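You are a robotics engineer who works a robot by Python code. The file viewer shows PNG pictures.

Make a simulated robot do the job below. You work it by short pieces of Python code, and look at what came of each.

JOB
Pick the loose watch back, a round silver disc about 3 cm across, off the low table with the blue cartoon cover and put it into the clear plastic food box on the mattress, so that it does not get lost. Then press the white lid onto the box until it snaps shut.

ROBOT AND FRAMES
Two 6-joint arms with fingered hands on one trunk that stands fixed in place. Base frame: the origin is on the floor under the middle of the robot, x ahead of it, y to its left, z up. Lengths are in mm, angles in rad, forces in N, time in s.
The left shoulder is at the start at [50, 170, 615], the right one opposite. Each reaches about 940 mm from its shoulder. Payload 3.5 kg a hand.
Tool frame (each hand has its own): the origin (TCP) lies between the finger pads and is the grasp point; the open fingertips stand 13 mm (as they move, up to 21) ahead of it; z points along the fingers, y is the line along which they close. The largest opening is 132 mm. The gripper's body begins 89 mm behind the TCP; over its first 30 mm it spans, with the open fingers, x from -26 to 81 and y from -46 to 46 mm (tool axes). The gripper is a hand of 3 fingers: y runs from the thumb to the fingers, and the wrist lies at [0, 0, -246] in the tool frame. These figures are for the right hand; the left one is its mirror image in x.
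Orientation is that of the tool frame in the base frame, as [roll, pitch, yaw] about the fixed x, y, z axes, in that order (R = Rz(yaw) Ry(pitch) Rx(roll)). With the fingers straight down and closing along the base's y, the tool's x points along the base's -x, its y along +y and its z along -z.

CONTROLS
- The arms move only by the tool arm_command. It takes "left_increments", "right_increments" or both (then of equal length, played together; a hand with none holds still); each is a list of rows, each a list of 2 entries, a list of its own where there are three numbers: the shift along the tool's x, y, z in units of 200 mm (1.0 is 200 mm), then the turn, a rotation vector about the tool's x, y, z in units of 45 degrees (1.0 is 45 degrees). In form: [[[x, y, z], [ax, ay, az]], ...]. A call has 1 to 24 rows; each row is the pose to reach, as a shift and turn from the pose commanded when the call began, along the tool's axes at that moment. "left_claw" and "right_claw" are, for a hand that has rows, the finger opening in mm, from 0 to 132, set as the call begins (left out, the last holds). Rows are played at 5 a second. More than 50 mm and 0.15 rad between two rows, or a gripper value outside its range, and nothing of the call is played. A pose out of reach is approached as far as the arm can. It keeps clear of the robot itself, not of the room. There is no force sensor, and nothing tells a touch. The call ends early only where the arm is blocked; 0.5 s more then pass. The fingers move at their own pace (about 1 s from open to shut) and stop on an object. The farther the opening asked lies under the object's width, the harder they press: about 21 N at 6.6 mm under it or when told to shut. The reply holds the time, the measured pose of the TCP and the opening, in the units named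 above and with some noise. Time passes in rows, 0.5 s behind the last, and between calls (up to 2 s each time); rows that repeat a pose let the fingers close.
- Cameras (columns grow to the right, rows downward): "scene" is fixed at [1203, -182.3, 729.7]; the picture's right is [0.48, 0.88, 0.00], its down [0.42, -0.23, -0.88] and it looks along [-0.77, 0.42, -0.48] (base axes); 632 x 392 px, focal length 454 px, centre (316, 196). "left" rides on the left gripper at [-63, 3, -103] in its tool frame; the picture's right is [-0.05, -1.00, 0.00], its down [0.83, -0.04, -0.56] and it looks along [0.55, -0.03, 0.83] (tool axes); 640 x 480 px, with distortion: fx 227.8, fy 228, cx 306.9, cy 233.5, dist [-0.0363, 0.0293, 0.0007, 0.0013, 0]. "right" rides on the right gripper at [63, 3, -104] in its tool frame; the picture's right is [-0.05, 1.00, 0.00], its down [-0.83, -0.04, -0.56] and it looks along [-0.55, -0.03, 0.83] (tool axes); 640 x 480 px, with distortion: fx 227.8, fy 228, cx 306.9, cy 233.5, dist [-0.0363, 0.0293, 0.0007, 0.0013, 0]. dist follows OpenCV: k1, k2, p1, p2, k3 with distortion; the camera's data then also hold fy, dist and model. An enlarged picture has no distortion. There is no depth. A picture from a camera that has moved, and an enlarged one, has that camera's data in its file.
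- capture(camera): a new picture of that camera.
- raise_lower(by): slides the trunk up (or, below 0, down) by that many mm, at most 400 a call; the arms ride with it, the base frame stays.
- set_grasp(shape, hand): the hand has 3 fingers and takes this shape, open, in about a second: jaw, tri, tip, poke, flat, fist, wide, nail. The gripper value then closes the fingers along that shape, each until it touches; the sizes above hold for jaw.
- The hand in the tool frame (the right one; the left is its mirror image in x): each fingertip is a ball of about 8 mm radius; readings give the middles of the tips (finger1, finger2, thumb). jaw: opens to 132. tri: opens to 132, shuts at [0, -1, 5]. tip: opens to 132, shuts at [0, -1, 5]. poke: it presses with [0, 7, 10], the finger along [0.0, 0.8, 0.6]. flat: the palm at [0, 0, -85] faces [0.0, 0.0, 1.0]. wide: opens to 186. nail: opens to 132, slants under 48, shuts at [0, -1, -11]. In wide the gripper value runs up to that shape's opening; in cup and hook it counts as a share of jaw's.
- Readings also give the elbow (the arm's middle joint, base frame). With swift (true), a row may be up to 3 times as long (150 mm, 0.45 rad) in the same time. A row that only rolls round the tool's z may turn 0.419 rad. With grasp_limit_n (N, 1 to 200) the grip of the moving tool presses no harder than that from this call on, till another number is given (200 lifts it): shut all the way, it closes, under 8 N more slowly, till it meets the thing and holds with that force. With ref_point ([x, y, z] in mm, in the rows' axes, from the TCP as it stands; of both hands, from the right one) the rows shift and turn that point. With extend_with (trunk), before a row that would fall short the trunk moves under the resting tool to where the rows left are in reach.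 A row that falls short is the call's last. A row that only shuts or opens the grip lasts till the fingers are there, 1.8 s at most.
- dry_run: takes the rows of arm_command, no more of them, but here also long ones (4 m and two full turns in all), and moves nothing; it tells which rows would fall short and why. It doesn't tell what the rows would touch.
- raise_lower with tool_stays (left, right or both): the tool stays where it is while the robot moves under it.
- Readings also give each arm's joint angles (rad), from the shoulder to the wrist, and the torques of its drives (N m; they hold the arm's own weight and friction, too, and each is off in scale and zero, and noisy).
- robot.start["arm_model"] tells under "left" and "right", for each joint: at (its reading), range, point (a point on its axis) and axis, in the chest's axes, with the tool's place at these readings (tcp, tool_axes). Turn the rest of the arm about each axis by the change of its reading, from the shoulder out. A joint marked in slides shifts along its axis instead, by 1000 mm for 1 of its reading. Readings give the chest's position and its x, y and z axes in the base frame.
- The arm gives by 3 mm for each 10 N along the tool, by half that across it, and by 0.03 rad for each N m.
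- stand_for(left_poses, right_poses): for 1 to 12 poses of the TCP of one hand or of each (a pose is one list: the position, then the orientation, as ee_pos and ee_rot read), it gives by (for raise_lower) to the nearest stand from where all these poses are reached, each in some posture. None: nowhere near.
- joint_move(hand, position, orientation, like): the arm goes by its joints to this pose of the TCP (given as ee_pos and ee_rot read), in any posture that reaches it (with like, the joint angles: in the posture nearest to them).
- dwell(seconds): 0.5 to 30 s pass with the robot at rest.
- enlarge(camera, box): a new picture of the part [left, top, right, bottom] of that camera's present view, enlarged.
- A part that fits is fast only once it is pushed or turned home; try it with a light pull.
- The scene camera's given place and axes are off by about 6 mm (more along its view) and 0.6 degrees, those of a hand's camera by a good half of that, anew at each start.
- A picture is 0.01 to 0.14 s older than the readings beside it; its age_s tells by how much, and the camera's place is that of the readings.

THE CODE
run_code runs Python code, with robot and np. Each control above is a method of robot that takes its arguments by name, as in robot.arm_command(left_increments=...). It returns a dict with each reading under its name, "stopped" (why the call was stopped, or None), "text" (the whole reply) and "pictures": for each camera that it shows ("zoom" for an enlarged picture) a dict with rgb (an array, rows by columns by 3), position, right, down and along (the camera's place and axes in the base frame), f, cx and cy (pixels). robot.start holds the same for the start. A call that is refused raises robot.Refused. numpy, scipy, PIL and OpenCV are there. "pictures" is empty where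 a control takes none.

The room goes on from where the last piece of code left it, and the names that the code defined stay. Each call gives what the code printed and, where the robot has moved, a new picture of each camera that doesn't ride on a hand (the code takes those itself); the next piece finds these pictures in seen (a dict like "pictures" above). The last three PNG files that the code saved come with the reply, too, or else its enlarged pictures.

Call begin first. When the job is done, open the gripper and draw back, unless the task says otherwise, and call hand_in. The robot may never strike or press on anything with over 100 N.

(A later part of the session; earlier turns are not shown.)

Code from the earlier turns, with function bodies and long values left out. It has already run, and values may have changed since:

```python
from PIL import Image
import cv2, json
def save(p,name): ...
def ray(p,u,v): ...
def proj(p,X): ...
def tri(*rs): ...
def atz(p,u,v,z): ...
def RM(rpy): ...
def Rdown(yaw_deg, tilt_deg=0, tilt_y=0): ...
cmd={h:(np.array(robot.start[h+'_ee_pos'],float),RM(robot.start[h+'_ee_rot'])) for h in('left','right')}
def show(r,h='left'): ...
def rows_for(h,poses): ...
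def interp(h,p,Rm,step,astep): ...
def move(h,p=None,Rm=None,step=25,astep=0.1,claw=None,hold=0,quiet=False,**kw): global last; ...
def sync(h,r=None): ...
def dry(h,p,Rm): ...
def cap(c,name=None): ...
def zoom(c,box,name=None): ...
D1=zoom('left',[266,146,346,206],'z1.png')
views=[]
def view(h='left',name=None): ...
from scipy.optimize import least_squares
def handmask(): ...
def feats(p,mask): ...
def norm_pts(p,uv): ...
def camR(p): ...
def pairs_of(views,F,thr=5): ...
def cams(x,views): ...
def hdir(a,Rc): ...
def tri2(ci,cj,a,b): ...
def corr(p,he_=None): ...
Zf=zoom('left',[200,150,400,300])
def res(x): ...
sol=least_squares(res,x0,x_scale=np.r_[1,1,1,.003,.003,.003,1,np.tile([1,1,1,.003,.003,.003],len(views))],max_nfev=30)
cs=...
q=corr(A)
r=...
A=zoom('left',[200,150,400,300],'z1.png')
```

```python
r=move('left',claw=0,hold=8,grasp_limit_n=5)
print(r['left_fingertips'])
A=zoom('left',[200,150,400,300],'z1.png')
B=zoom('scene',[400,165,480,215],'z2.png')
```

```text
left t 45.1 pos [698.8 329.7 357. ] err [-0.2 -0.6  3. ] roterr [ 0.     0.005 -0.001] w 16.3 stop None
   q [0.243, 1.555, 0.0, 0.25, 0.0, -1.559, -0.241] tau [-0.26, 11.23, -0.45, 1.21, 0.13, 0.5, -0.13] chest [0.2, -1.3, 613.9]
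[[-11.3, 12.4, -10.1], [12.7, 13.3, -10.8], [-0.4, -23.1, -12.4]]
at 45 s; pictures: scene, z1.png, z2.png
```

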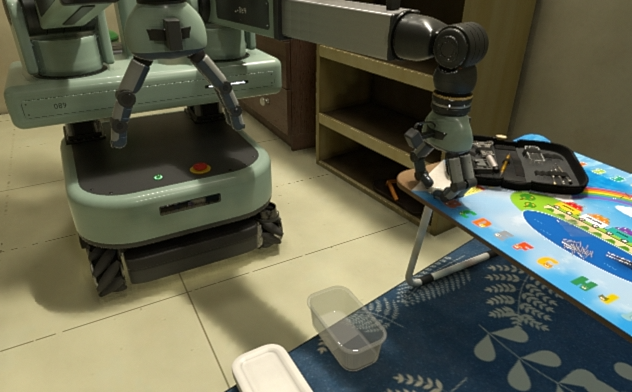

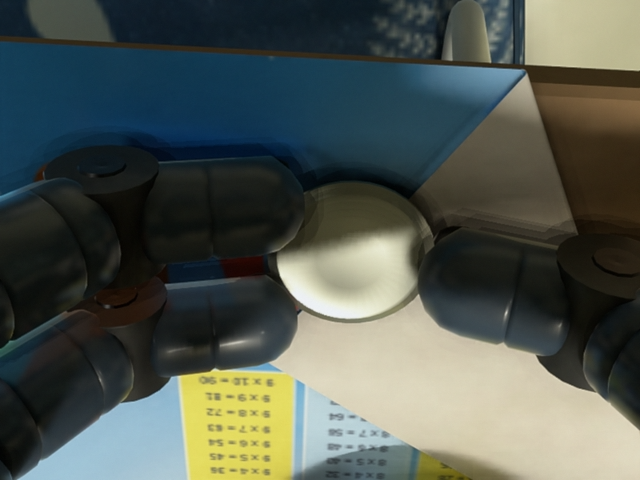

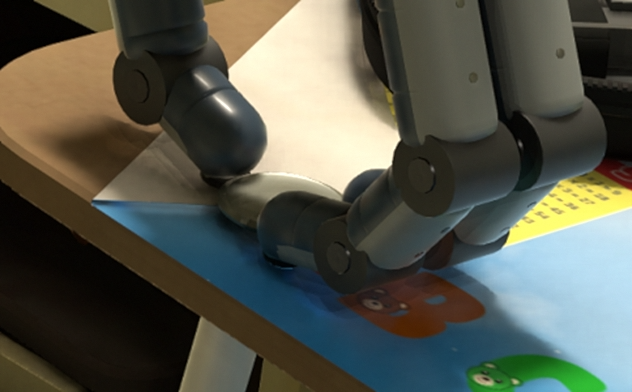

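```python
r=move('left',[699,330.3,370],step=6,hold=2)
print(r['left_fingertips'])
A=zoom('left',[200,150,400,300],'z1.png')
B=zoom('scene',[400,155,480,205],'z2.png')
```

```text
left t 46.4 pos [698.8 329.9 372.2] err [-0.2 -0.4  2.2] roterr [-0.002  0.002 -0.001] w 13.6 stop None
   q [0.243, 1.578, 0.0, 0.25, 0.002, -1.58, -0.243] tau [0.17, 14.82, -0.55, 0.34, -0.01, 0.03, -0.15] chest [0.5, -1.1, 613.8]
[[-12.3, 10.7, -10.6], [11.9, 12.0, -10.7], [0.3, -23.5, -11.4]]
at 46 s; pictures: scene, z1.png, z2.png
```

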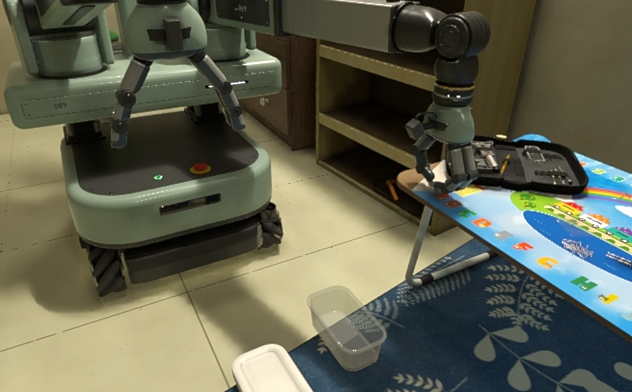

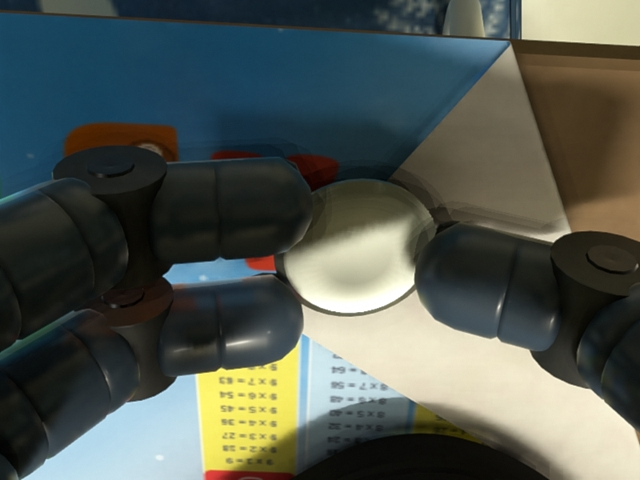

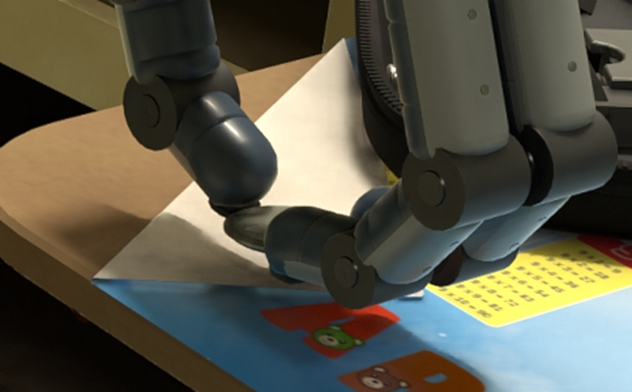

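```python
r=move('left',[699,330.3,382],step=6,hold=3)
A=zoom('left',[200,150,400,300],'z1.png')
print(r['left_fingertips'])
if r['left_grip_width']>10:
    r=move('left',[690,160,382],step=8,hold=2)
    print(r['left_fingertips'])
    V1=view('left','l.png')
    A=zoom('left',[200,150,400,300],'z2.png')
```

```text
left t 48.0 pos [699.1 330.3 383.5] err [0.1 0.  1.5] roterr [-0.002  0.002 -0.001] w 0.1 stop None
   q [0.243, 1.595, 0.0, 0.25, 0.002, -1.597, -0.243] tau [0.2, 14.68, -0.24, 0.3, 0.05, 0.04, -0.18] chest [0.5, -1.1, 613.8]
[[-12.7, 4.5, -10.8], [12.2, 4.0, -10.5], [-0.5, -6.4, -12.1]]
at 48 s; pictures: scene, z1.png
```

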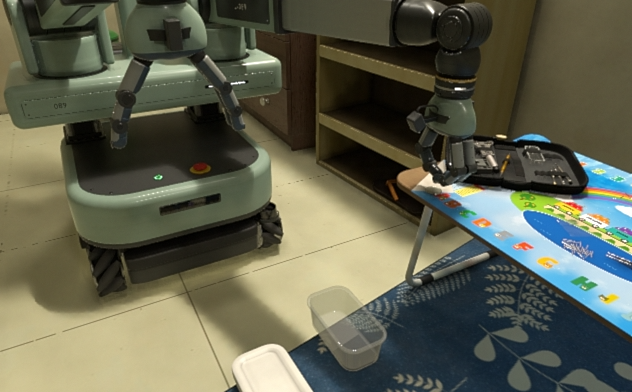

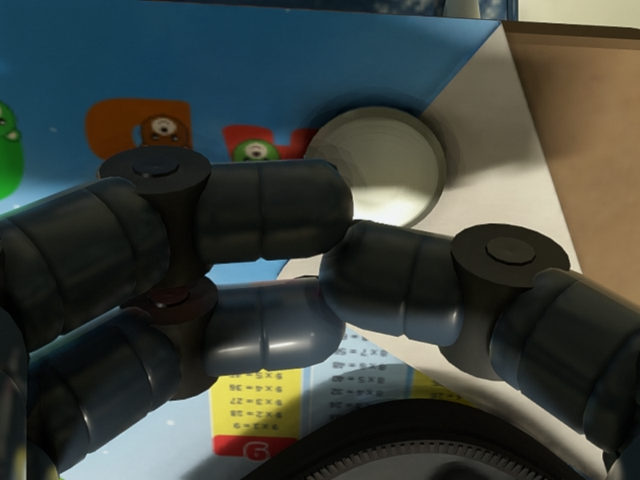

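```python
r=move('left',claw=42,hold=6)
print(r['left_fingertips'])
A=zoom('left',[200,150,400,300],'z1.png')
B=zoom('scene',[400,155,480,205],'z2.png')
sync('right',r)
# right hand: fingers toward +y, camera on top
def Rlook(zdir,xhint):
    z=np.array(zdir,float);z/=np.linalg.norm(z);x=np.array(xhint,float);x-=z*(x@z);x/=np.linalg.norm(x)
    return np.stack([x,np.cross(z,x),z],1)
for p,Rm in [([690,190,320],Rlook([0.1,1,0],[0,0,1])),([660,190,330],Rlook([0.3,1,0],[0,0,1])),([690,190,450],Rlook([0.1,1,0],[0,0,-1]))]:
    dry('right',p,Rm)
print(robot.start['arm_model']['right']['range'])
```

```text
left t 50.2 pos [699.1 330.3 383.4] err [0.1 0.  1.4] roterr [-0.002  0.002 -0.001] w 40.6 stop None
   q [0.243, 1.595, 0.0, 0.25, 0.002, -1.595, -0.243] tau [0.02, 14.94, -0.61, 0.6, -0.02, 0.03, -0.14] chest [0.5, -1.1, 613.8]
[[-12.2, 28.8, -11.0], [12.3, 29.3, -10.8], [-0.2, -31.2, -11.5]]
every row is in reach
right fingertips at the last pose, as now bent (base frame): [[764.0, 188.0, 334.0], [764.0, 188.0, 310.0], [615.0, 202.0, 322.0]]
every row is in reach
right fingertips at the last pose, as now bent (base frame): [[732.0, 174.0, 344.0], [732.0, 174.0, 320.0], [589.0, 216.0, 332.0]]
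right hand would fall short: row 1 (row 1: joint 6 at its end (1 is at the shoulder); short by 48.0 mm and 0.367 rad; another posture of the arm reaches the last pose; with extend_with the robot looks for a place from which the rows are in reach)
right fingertips at the last pose, as now bent (base frame): [[616.0, 203.0, 440.0], [616.0, 203.0, 464.0], [765.0, 187.0, 452.0]]
[[-1.8675, 1.8675], [0.66323, 2.40855], [0.0, 0.0], [0.0, 0.27925], [-2.86234, 2.86234], [-2.00713, 2.00713], [-3.00197, 3.00197]]
at 50 s; pictures: scene, z1.png, z2.png
```

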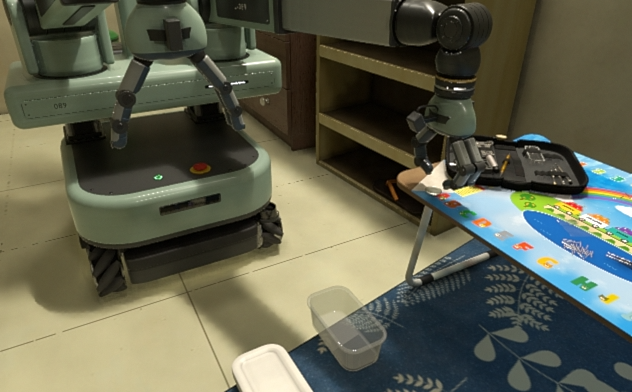

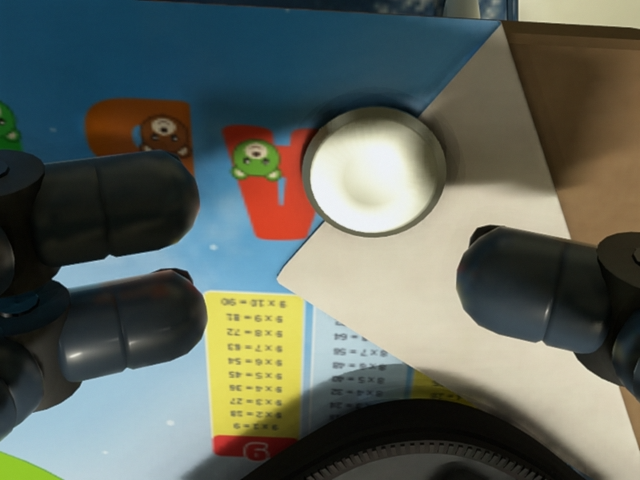

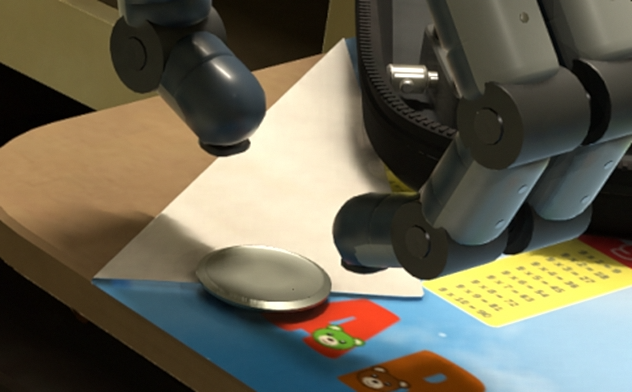

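```python
q=corr(A); dc=np.mean([atz(q,u,v,358.5) for u,v in [(303,172),(446,172),(374,106),(374,237)]],0);print(dc)
r=move('right',[660,20,440],Rlook([0.1,0.6,-0.8],[-1,0,0.2]),step=30,astep=0.12)
r=move('right',[680,90,350],Rlook([0.1,1,0],[0,0,1]),step=30,astep=0.12)
if not r['stopped']:
    r=move('right',[680,215,310],Rlook([0.1,1,0],[0,0,1]),step=25,hold=2)
R1=cap('right','r.png')
uv=proj(R1,dc+[0,0,8])[0];print(uv)
RZ=zoom('right',[uv[0]-54,uv[1]-40,uv[0]+54,uv[1]+41],'z1.png')
```

```text
[690.593 329.696 358.5  ]
right t 52.6 pos [661.9  21.1 441.9] err [1.9 1.1 1.9] roterr [ 0.001 -0.005  0.001] w 131.8 stop None
   q [-0.075, 1.614, 0.0, 0.168, 0.634, -1.459, -1.365] tau [-0.93, 14.54, 0.59, 0.93, 0.5, 0.24, 0.25] chest [0.5, -1.1, 613.8]
right t 56.1 pos [679.9  89.7 351.6] err [-0.1 -0.3  1.6] roterr [-0.004 -0.005  0.001] w 131.8 stop None
   q [-0.026, 1.162, 0.0, 0.239, 1.62, -1.456, -0.414] tau [0.15, 14.24, 0.41, -9.58, 0.96, -0.43, 0.26] chest [0.5, -1.1, 613.8]
right t 58.3 pos [680.3 215.9 310.5] err [0.3 0.9 0.5] roterr [-0.     0.003  0.002] w 131.8 stop None
   q [-0.229, 1.119, 0.0, 0.272, 1.717, -1.278, -0.475] tau [0.07, 15.34, 0.4, -11.14, 0.8, -0.41, 0.16] chest [0.5, -1.1, 613.8]
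[302.793  95.177]
at 58 s; pictures: scene, r.png, z1.png
```

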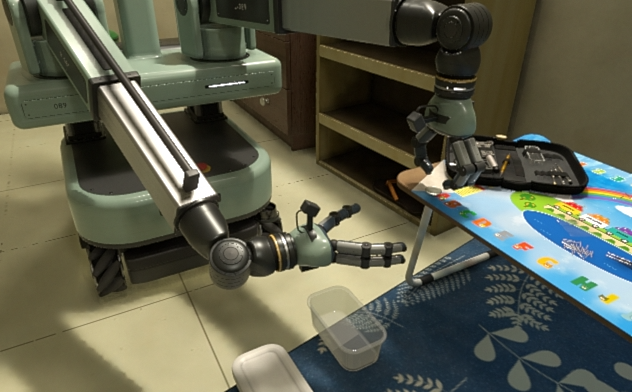

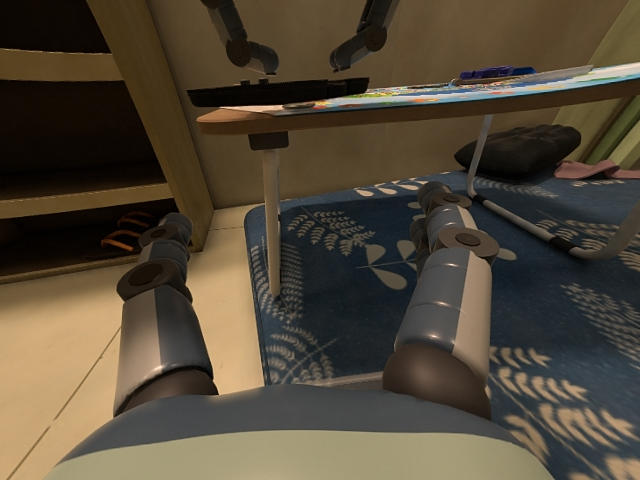

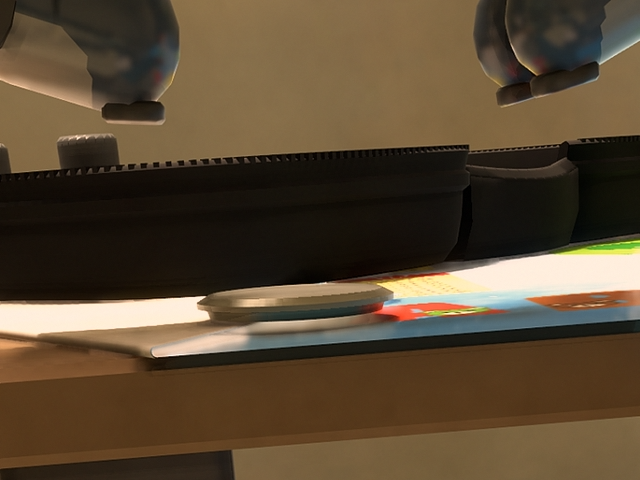

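```python
r=move('left',[692,329.5,364],step=8,hold=2)
r=move('left',[692,329.5,355],step=4,hold=3)
print(r['left_fingertips'])
ZB=[uv[0]-50,uv[1]-28,uv[0]+46,uv[1]+44]
RZ=zoom('right',ZB); Image.fromarray(RZ['rgb']).resize((1280,960),Image.LANCZOS).save('z2.png')
A=zoom('left',[200,150,400,300],'z1.png')
```

```text
left t 59.4 pos [691.9 330.3 367.2] err [-0.1  0.8  3.2] roterr [-0.002  0.002 -0.001] w 40.6 stop None
   q [0.244, 1.569, 0.0, 0.243, 0.002, -1.571, -0.244] tau [0.22, 14.14, -0.17, -0.68, 0.01, 0.09, -0.08] chest [0.5, -1.1, 613.8]
left t 60.8 pos [692.5 330.5 357.6] err [0.5 1.  2.6] roterr [-0.002  0.004  0.001] w 41.0 stop None
   q [0.244, 1.555, 0.0, 0.244, 0.0, -1.56, -0.243] tau [0.42, 12.69, -0.43, 0.89, -0.09, 0.37, -0.16] chest [0.4, -1.2, 613.8]
[[-12.2, 28.8, -11.0], [12.3, 29.3, -10.8], [0.3, -30.2, -12.4]]
at 61 s; pictures: scene, z2.png, z1.png
```

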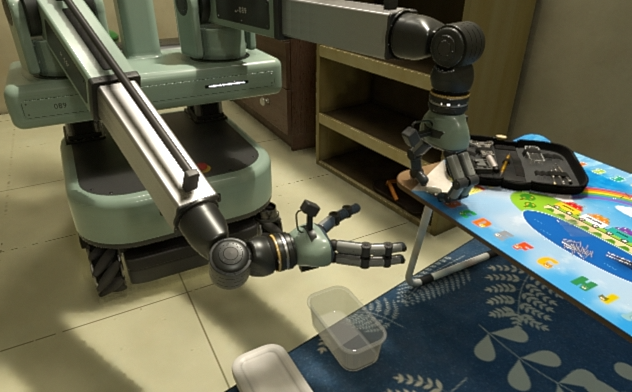

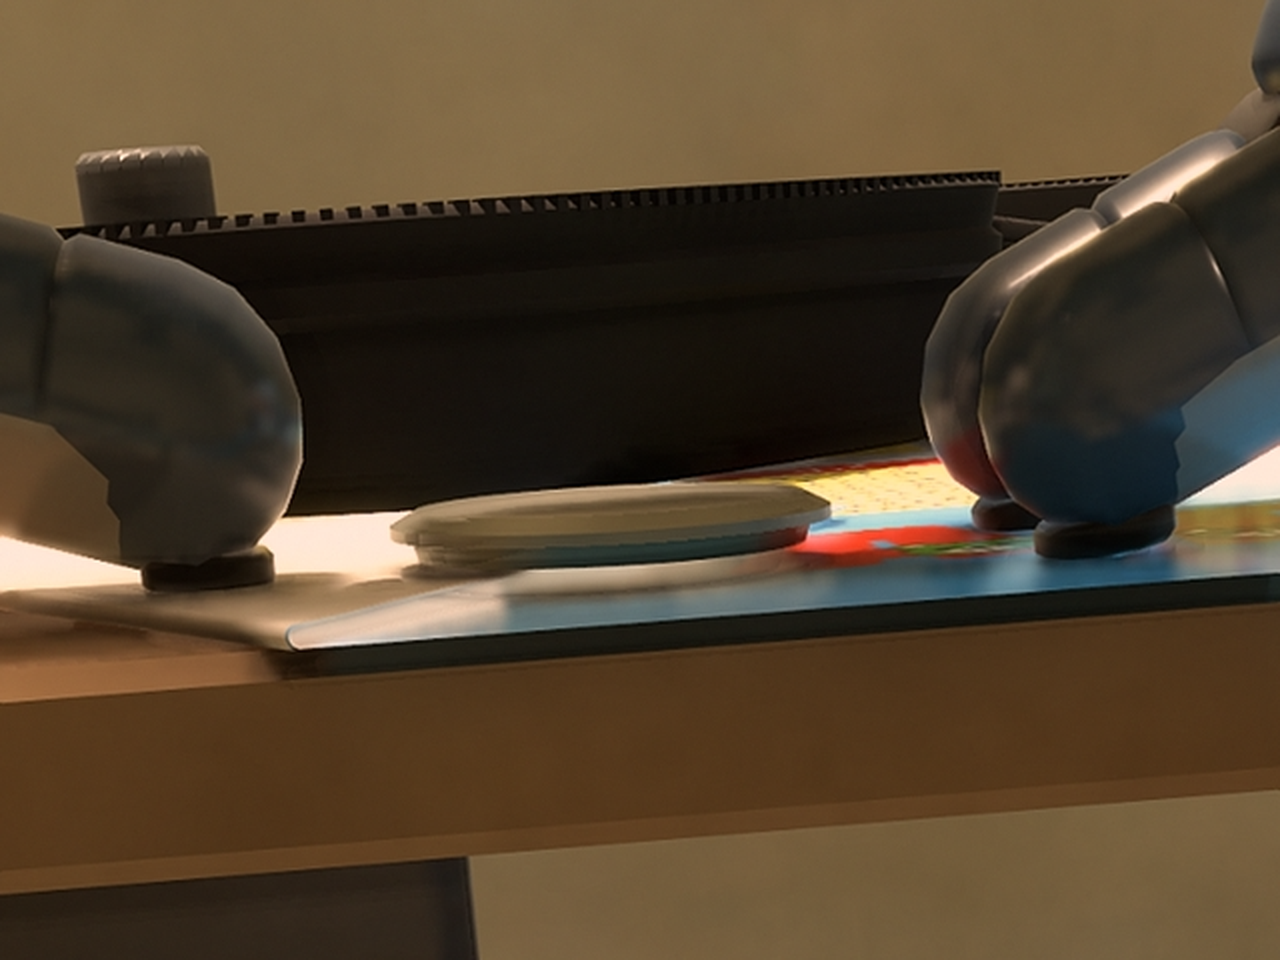

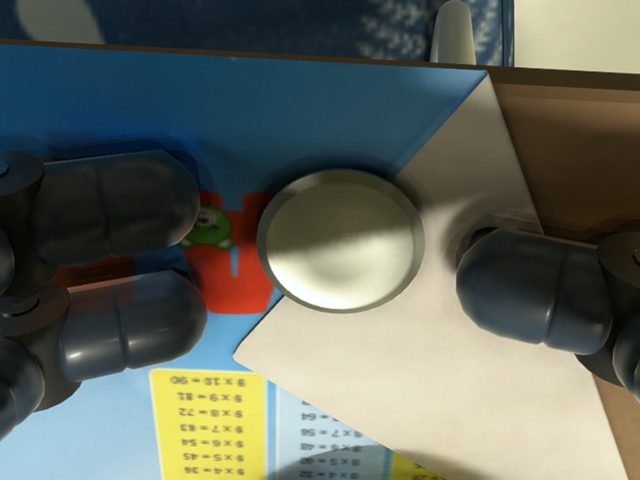

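```python
ims=[]
for w in (28,22,18):
    r=move('left',claw=w,hold=5,grasp_limit_n=5)
    print(r['left_fingertips'])
    RZ=zoom('right',ZB); ims.append(cv2.resize(RZ['rgb'][170:350],None,fx=2,fy=2,interpolation=cv2.INTER_CUBIC))
Image.fromarray(np.vstack(ims)).save('z2.png')
A=zoom('left',[200,150,400,300],'z1.png')
```

```text
left t 62.8 pos [692.3 330.8 357.8] err [0.3 1.3 2.8] roterr [-0.002  0.004 -0.001] w 27.7 stop None
   q [0.244, 1.557, 0.0, 0.243, 0.0, -1.56, -0.243] tau [-0.1, 11.98, -0.43, 0.78, 0.09, 0.3, -0.16] chest [0.3, -1.1, 613.8]
[[-12.2, 21.8, -11.4], [12.6, 21.4, -11.1], [-0.3, -21.9, -12.0]]
left t 64.7 pos [692.7 330.7 357.2] err [0.7 1.2 2.2] roterr [-0.002  0.002 -0.001] w 22.2 stop None
   q [0.244, 1.555, 0.0, 0.243, 0.002, -1.557, -0.244] tau [0.02, 13.12, -0.34, -0.22, 0.04, -0.02, -0.11] chest [0.4, -1.1, 613.8]
[[-11.6, 19.2, -11.2], [11.4, 18.2, -10.8], [-0.5, -19.0, -12.4]]
left t 66.1 pos [692.7 330.7 357.1] err [0.7 1.2 2.1] roterr [-0.002  0.002 -0.001] w 21.4 stop None
   q [0.244, 1.555, 0.0, 0.243, 0.002, -1.557, -0.244] tau [-0.03, 12.79, -0.16, -0.31, 0.04, 0.17, -0.13] chest [0.4, -1.1, 613.8]
[[-11.6, 19.2, -11.2], [12.3, 17.3, -11.1], [-0.5, -19.0, -12.4]]
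at 66 s; pictures: scene, z2.png, z1.png
```

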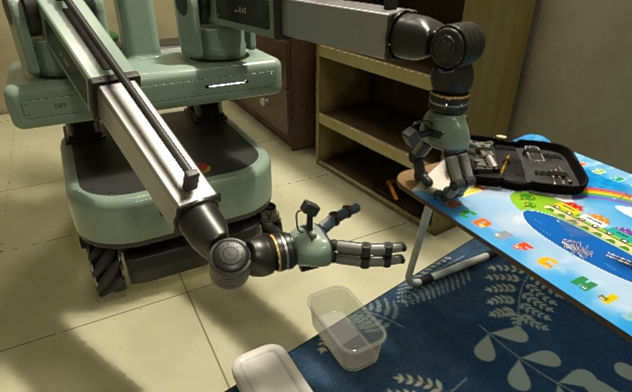

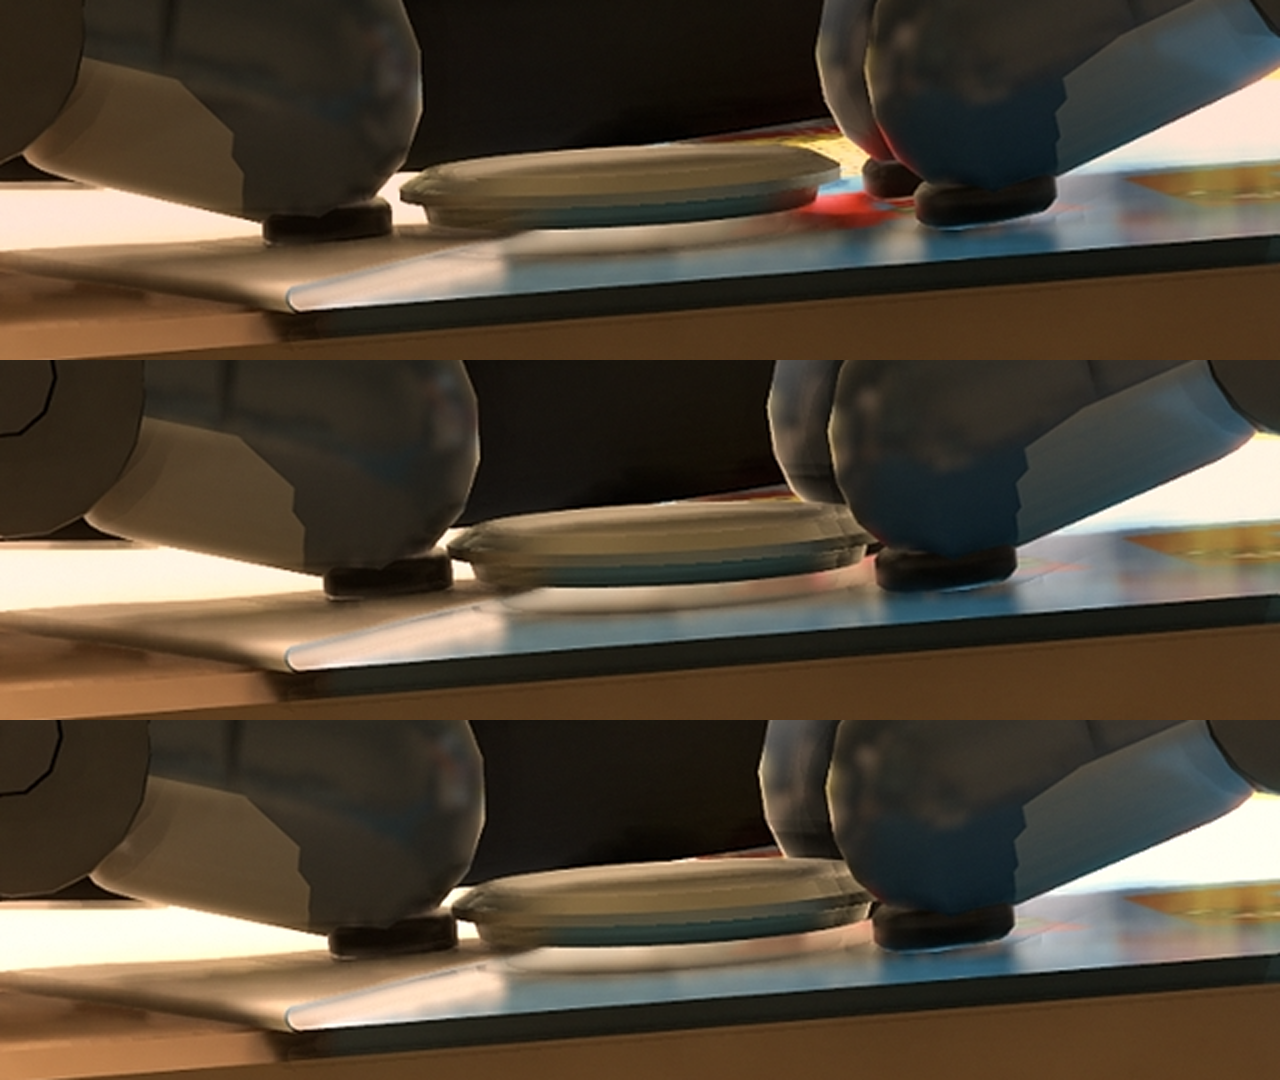

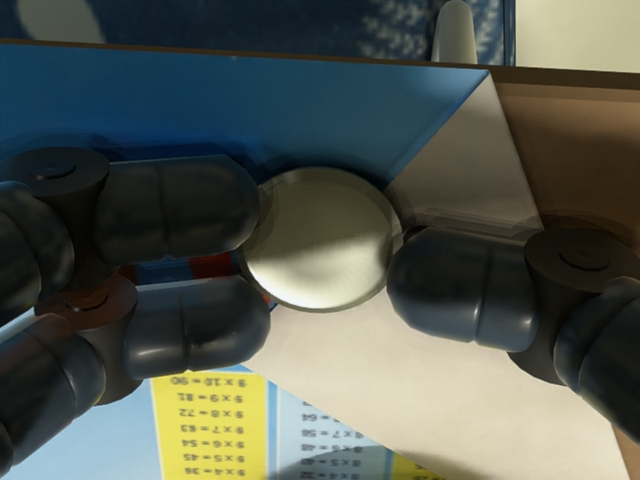

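```python
ims=[]
r=move('left',[692,329.5,360],step=2.5,hold=2)
print(r['left_fingertips'])
for k in range(3):
    RZ=zoom('right',ZB); ims.append(cv2.resize(RZ['rgb'][150:330],None,fx=2,fy=2,interpolation=cv2.INTER_CUBIC))
    if k<2:
        r=robot.dwell(seconds=3); last=r; print(r['left_grip_width'],r['left_fingertips'],r['left_ee_pos'])
Image.fromarray(np.vstack(ims)).save('z2.png')
A=zoom('left',[200,150,400,300],'z1.png')
```

```text
left t 67.0 pos [692.7 331.1 360.8] err [0.7 1.6 0.8] roterr [-0.002  0.002 -0.001] w 20.5 stop None
   q [0.244, 1.562, 0.0, 0.243, 0.002, -1.564, -0.244] tau [0.13, 15.01, -0.15, -0.32, 0.04, 0.0, -0.17] chest [0.6, -1.1, 613.8]
[[-11.6, 19.2, -11.2], [12.3, 17.3, -11.1], [-0.5, -19.0, -12.4]]
20.7 [[-11.6, 19.2, -11.2], [12.3, 17.3, -11.1], [-0.5, -19.0, -12.4]] [692.8, 331.1, 360.8]
20.2 [[-11.6, 19.2, -11.2], [11.9, 17.4, -11.0], [0.6, -18.6, -13.0]] [692.8, 331.1, 360.8]
at 73 s; pictures: scene, z2.png, z1.png
```

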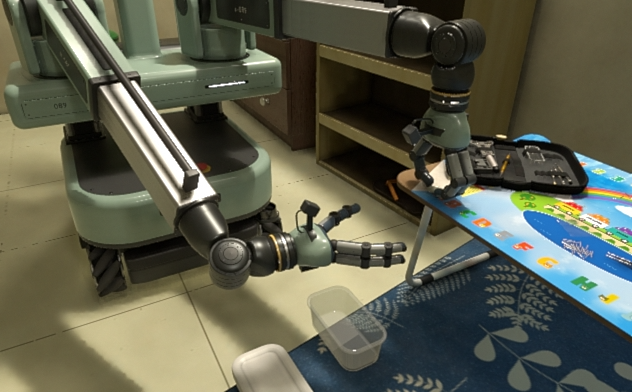

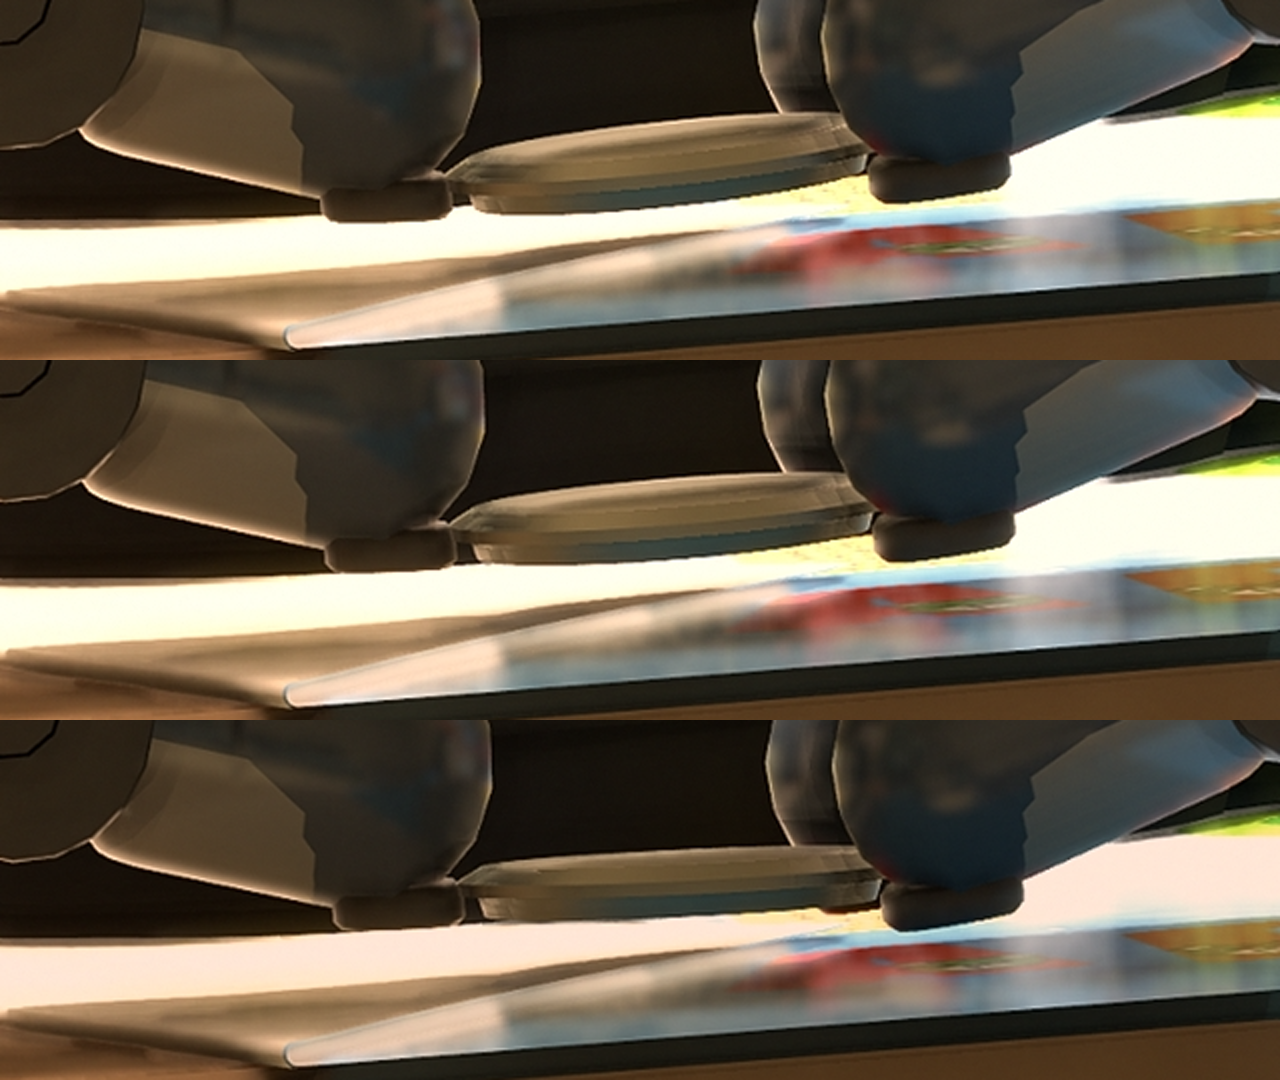

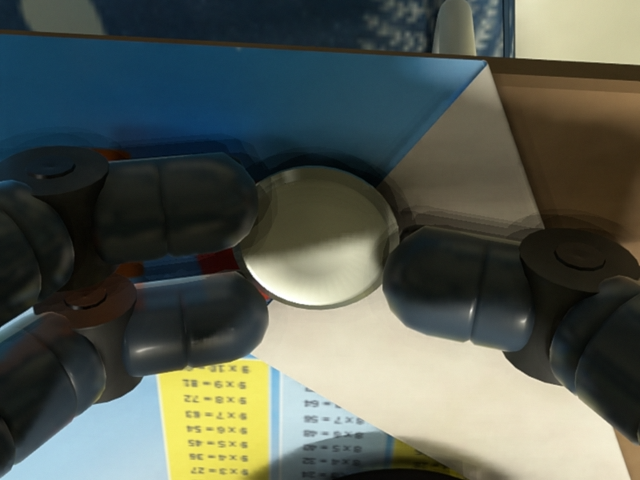

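```python
ims=[]
for k in range(3):
    r=robot.dwell(seconds=4); last=r; print(r['left_grip_width'],r['left_fingertips'],r['left_ee_pos'])
    RZ=zoom('right',ZB); ims.append(cv2.resize(RZ['rgb'][150:330],None,fx=2,fy=2,interpolation=cv2.INTER_CUBIC))
Image.fromarray(np.vstack(ims)).save('z2.png')
A=zoom('left',[200,150,400,300],'z1.png')
```

```text
20.4 [[-11.6, 19.2, -11.2], [11.9, 17.4, -11.0], [0.6, -18.6, -13.0]] [692.8, 331.1, 360.8]
20.4 [[-11.6, 19.2, -11.2], [11.9, 17.4, -11.0], [0.6, -18.6, -13.0]] [692.8, 331.1, 360.8]
20.5 [[-11.6, 19.2, -11.2], [11.9, 17.4, -11.0], [0.6, -18.6, -13.0]] [692.8, 331.1, 360.8]
at 85 s; pictures: scene, z2.png, z1.png
```

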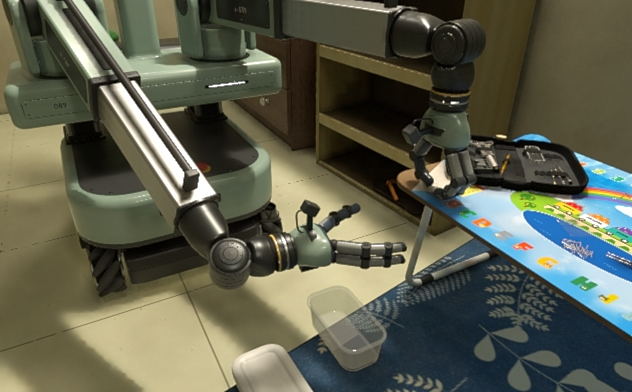

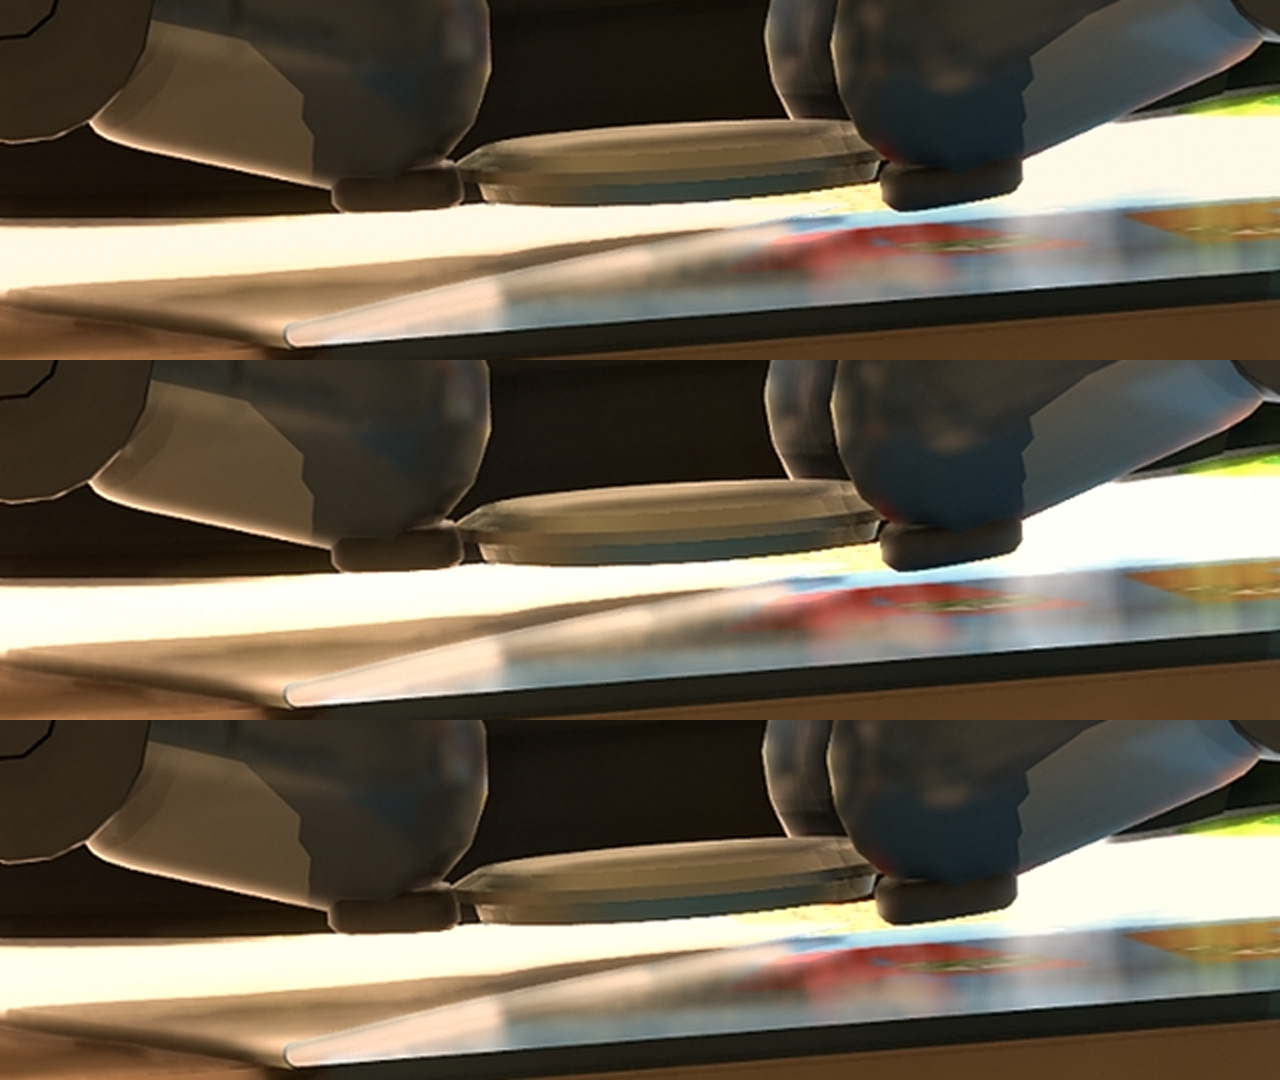

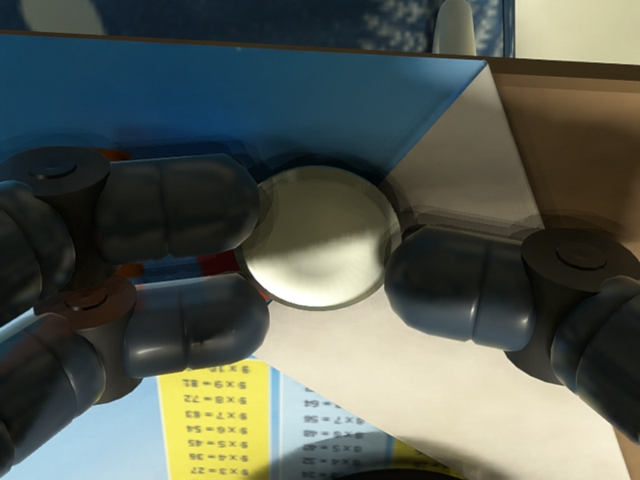

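```python
dry('right',[660,-70,340],Rlook([0.15,1,0],[0,0,1]))
r=move('right',[660,-70,340],Rlook([0.15,1,0],[0,0,1]),step=25)
r=move('left',[692,329.5,370],step=4,hold=2)
print(r['left_fingertips'])
A=zoom('left',[200,150,400,300],'z1.png')
R2=cap('right','r.png')
```

```text
every row is in reach
right fingertips at the last pose, as now bent (base frame): [[733.0, -76.0, 354.0], [733.0, -76.0, 330.0], [586.0, -55.0, 342.0]]
right t 88.0 pos [659.2 -70.9 343. ] err [-0.8 -0.9  3. ] roterr [-0.002  0.003  0.001] w 131.8 stop None
   q [0.246, 1.141, 0.0, 0.23, 1.527, -1.66, -0.429] tau [0.35, 14.59, 0.27, -10.26, 0.8, -0.43, 0.21] chest [0.5, -1.3, 613.8]
left t 89.1 pos [692.2 327.2 371.3] err [ 0.2 -2.3  1.3] roterr [-0.002  0.002 -0.001] w 20.5 stop None
   q [0.243, 1.576, 0.0, 0.241, 0.002, -1.578, -0.243] tau [-0.05, 14.73, -0.25, -0.09, 0.01, -0.01, -0.14] chest [0.5, -1.3, 613.8]
[[-11.6, 19.2, -11.2], [11.9, 17.4, -11.0], [0.6, -18.6, -13.0]]
at 89 s; pictures: scene, z1.png, r.png
```

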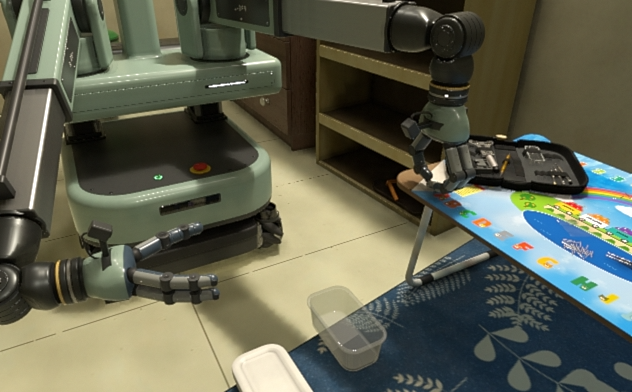

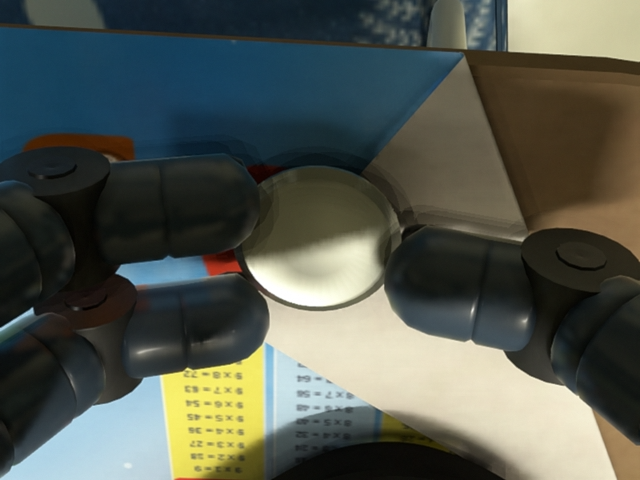

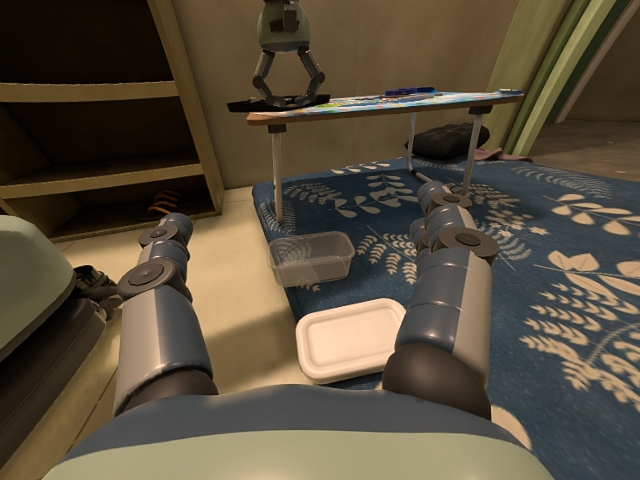

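```python
r=move('left',[692,160,370],step=8,hold=1)
print(r['left_fingertips'])
V1=view('left')
if r['left_grip_width']>19:
    r=robot.raise_lower(by=-100); last=r
    for h in cmd: cmd[h]=(cmd[h][0]+[0,0,-100],cmd[h][1])
    show(r,'left');show(r,'right')
V2=view('left','l.png')
A=zoom('left',[200,150,400,300],'z1.png')
```

```text
left t 94.2 pos [693.4 159.6 370. ] err [ 1.4 -0.4  0. ] roterr [-0.002  0.002 -0.001] w 20.5 stop None
   q [-0.016, 1.574, 0.0, 0.223, 0.002, -1.576, 0.016] tau [-0.32, 13.7, -0.38, -0.33, 0.02, 0.11, -0.1] chest [0.5, -1.4, 613.8]
[[-11.6, 19.2, -11.2], [11.9, 17.4, -11.0], [0.6, -18.6, -13.0]]
left t 96.0 pos [692.3 159.4 271.1] err [ 0.3 -0.6  1.1] roterr [-0.002  0.002 -0.001] w 20.5 stop None
   q [-0.016, 1.573, 0.0, 0.223, 0.002, -1.573, 0.016] tau [0.2, 13.86, -0.53, -0.29, 0.0, 0.09, -0.13] chest [0.8, 0.3, 517.5]
right t 96.0 pos [659.6 -70.6 242.7] err [-0.4 -0.6  2.7] roterr [-0.002  0.003  0.002] w 131.8 stop None
   q [0.248, 1.138, 0.0, 0.23, 1.527, -1.66, -0.433] tau [-0.2, 13.58, 0.4, -10.06, 0.89, -0.35, 0.14] chest [0.8, 0.3, 517.5]
at 96 s; pictures: scene, l.png, z1.png
```

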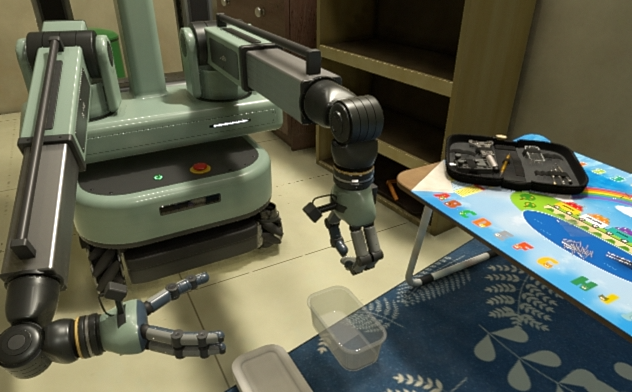

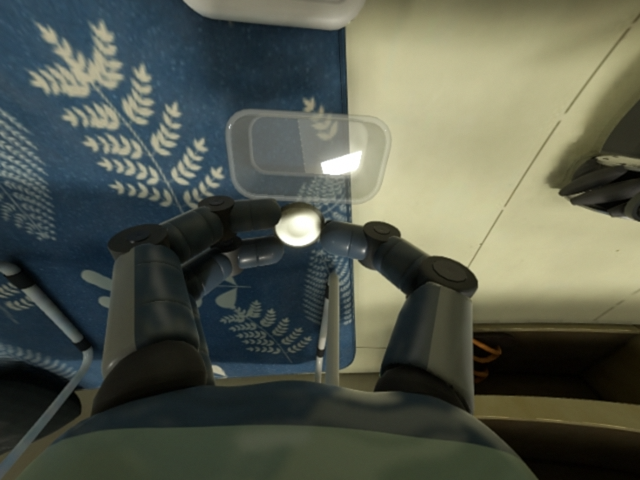

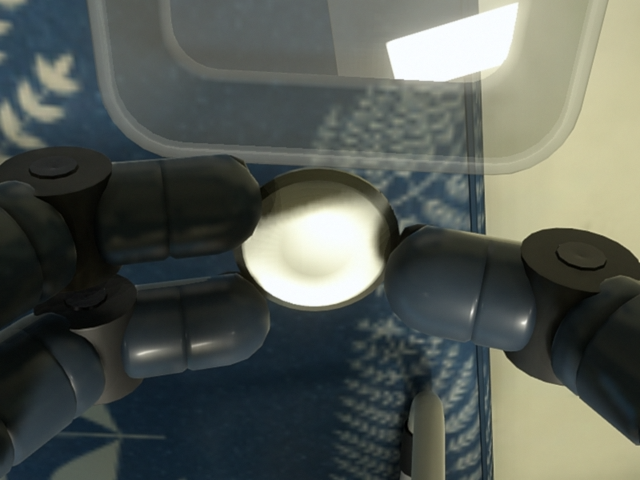

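```python
B1=zoom('left',[215,85,405,227],'z1.png')
r=move('left',[692,160,190],step=8,hold=1)
V3=view('left')
B2=zoom('left',[170,80,450,290],'z2.png')
R3=cap('right'); uvb=proj(R3,[692,160,115])[0]
B3=zoom('right',[uvb[0]-80,uvb[1]-70,uvb[0]+80,uvb[1]+50],'z3.png')
vs=[corr(v) for v in (V1,V2,V3,views[3],views[4])]
Fs=[feats(v,handmask()) for v in vs]
for i,j,a,b in pairs_of(vs,Fs):
    X,e,s=tri2((vs[i]['position'],camR(vs[i])),(vs[j]['position'],camR(vs[j])),a,b)
    ok=(abs(e)<1.5)&(X[:,0]>660)&(X[:,0]<950)&(X[:,2]<130)&(X[:,2]>30)&(X[:,1]<300)
    if ok.sum()>3: print(i,j,ok.sum(),np.percentile(X[ok,2],[25,50,75]))
```

```text
left t 98.4 pos [695.9 160.7 189.1] err [ 3.9  0.7 -0.9] roterr [-0.002  0.002 -0.001] w 20.5 stop None
   q [-0.014, 1.445, 0.0, 0.23, 0.002, -1.447, 0.014] tau [0.57, 14.16, -0.23, -3.53, -0.02, 0.11, -0.16] chest [0.8, 0.3, 517.4]
0 1 221 [87.008 88.747 91.034]
0 2 77 [89.27 89.7  89.95]
0 3 7 [84.414 84.701 84.833]
0 4 21 [85.812 86.313 86.772]
1 2 134 [89.248 90.128 90.926]
1 3 7 [87.4   87.958 88.359]
1 4 8 [88.72  89.162 90.014]
2 4 7 [88.283 88.368 88.433]
3 4 108 [75.275 85.131 91.251]
at 98 s; pictures: scene, z1.png, z2.png, z3.png
```

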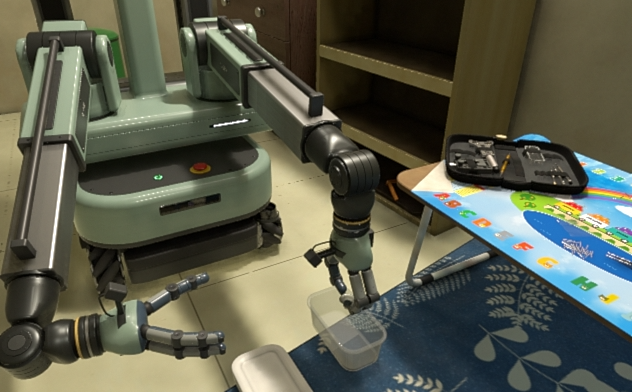

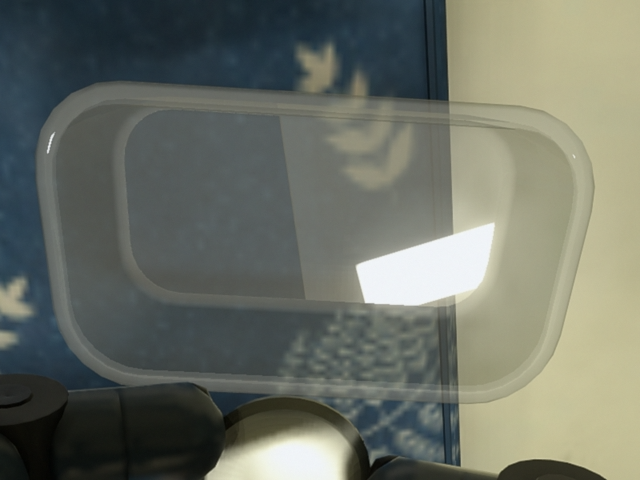

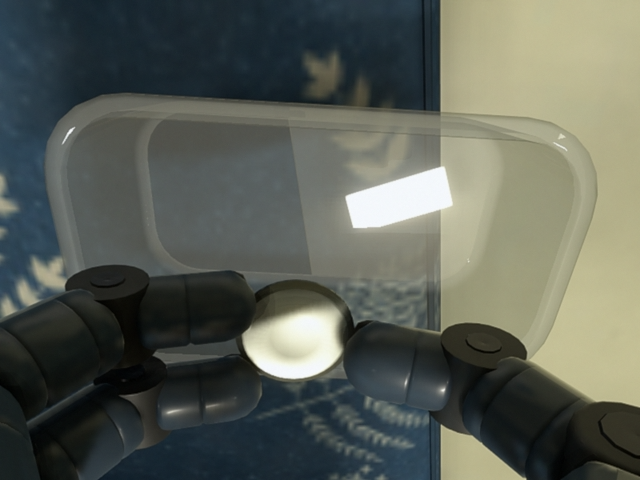

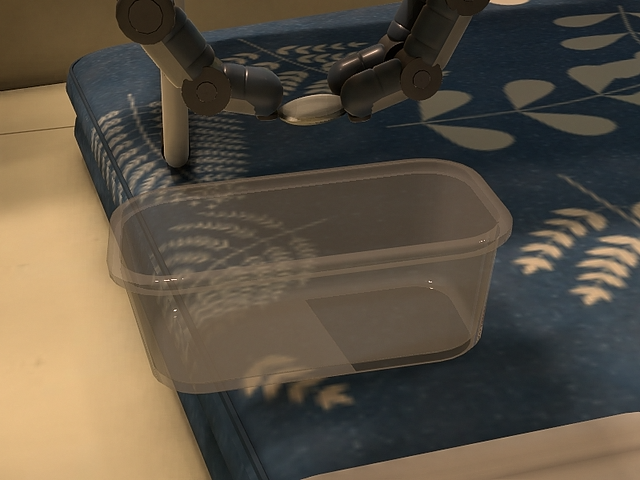

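```python
def sdf(P,cx,cy,yaw,a,b,r):
    c,s=np.cos(yaw),np.sin(yaw);d=P[:,:2]-[cx,cy]
    q=np.abs(np.c_[d@[c,s],d@[-s,c]])-[a-r,b-r]
    return np.linalg.norm(np.maximum(q,0),axis=1)+np.minimum(q.max(1),0)-r
def outline(cx,cy,z,yaw,a,b,r,n=10):
    pts=[]
    for k,(sx,sy) in enumerate([(1,1),(-1,1),(-1,-1),(1,-1)]):
        for t in np.linspace(k*np.pi/2,(k+1)*np.pi/2,n): pts.append([sx*(a-r)+r*np.cos(t),sy*(b-r)+r*np.sin(t)])
    pts=np.array(pts);c,s=np.cos(yaw),np.sin(yaw)
    return np.c_[cx+pts@[c,-s],cy+pts@[s,c],np.full(len(pts),z)]
def fitrr(obs,x0,fixz=None):
    def f(x):
        z=x[2] if fixz is None else fixz
        return np.concatenate([sdf(np.array([atz(p,u,v,z) for u,v in pts]),x[0],x[1],*x[3:]) for p,pts in obs]+[[(x[2]-z)]])
    s=least_squares(f,x0,loss='soft_l1');print(s.x,'yaw deg',np.degrees(s.x[3]),'rms',np.sqrt(np.mean(s.fun**2)));return s.x
obsB=[(corr(B1),[(120,81),(300,90),(500,103),(594,180),(580,270),(560,345),(480,403),(350,398),(130,386),(37,155),(45,240),(55,320),(65,100),(572,127),(530,383),(80,363)]),
(corr(B2),[(120,93),(300,102),(500,115),(597,180),(580,250),(558,325),(46,160),(55,225),(64,275),(70,108),(570,130),(180,364),(330,378)])]
box=fitrr(obsB,[692,160,145,0,82,45,20])
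print('mattress edge',atz(corr(B2),440,50,85),atz(corr(B2),425,50,89))
print('floor of box',[atz(corr(B1),u,v,92) for u,v in [(115,200),(515,180),(300,306)]])
print(atz(corr(B2),300,330,190))
```

```text
[688.649 161.276 145.848  -0.     82.559  45.975  27.524] yaw deg -0.014518818093472404 rms 0.8539794592294895
mattress edge [648.524 103.374  85.   ] [654.704 103.471  89.   ]
floor of box [array([760.411, 159.306,  92.   ]), array([617.105, 144.534,  92.   ]), array([691.615, 194.97 ,  92.   ])]
[694.802 160.099 190.   ]
at 98 s; pictures: none, as the robot has not moved
```

```python
uvh=proj(R3,[695,160,215])[0]
H=zoom('right',[uvh[0]-80,uvh[1]-60,uvh[0]+80,uvh[1]+60]); Image.fromarray(H['rgb']).resize((1280,960),Image.LANCZOS).save('z1.png')
def aty(p,u,v,y):
    o,d=ray(p,u,v);return o+d*(y-o[1])/d[1]
print(aty(B3,312,108,160),aty(B3,138,15,160),aty(B3,205,92,160),aty(B3,425,80,148))
print([aty(B3,u,v,160) for u,v in [(108,255),(513,222)]])
```

```text
[691.653 160.    190.673] [632.075 160.    230.089] [652.106 160.    200.822] [732.349 148.    200.929]
[array([605.704, 160.   , 139.026]), array([775.087, 160.   , 132.54 ])]
at 98 s; pictures: z1.png
```

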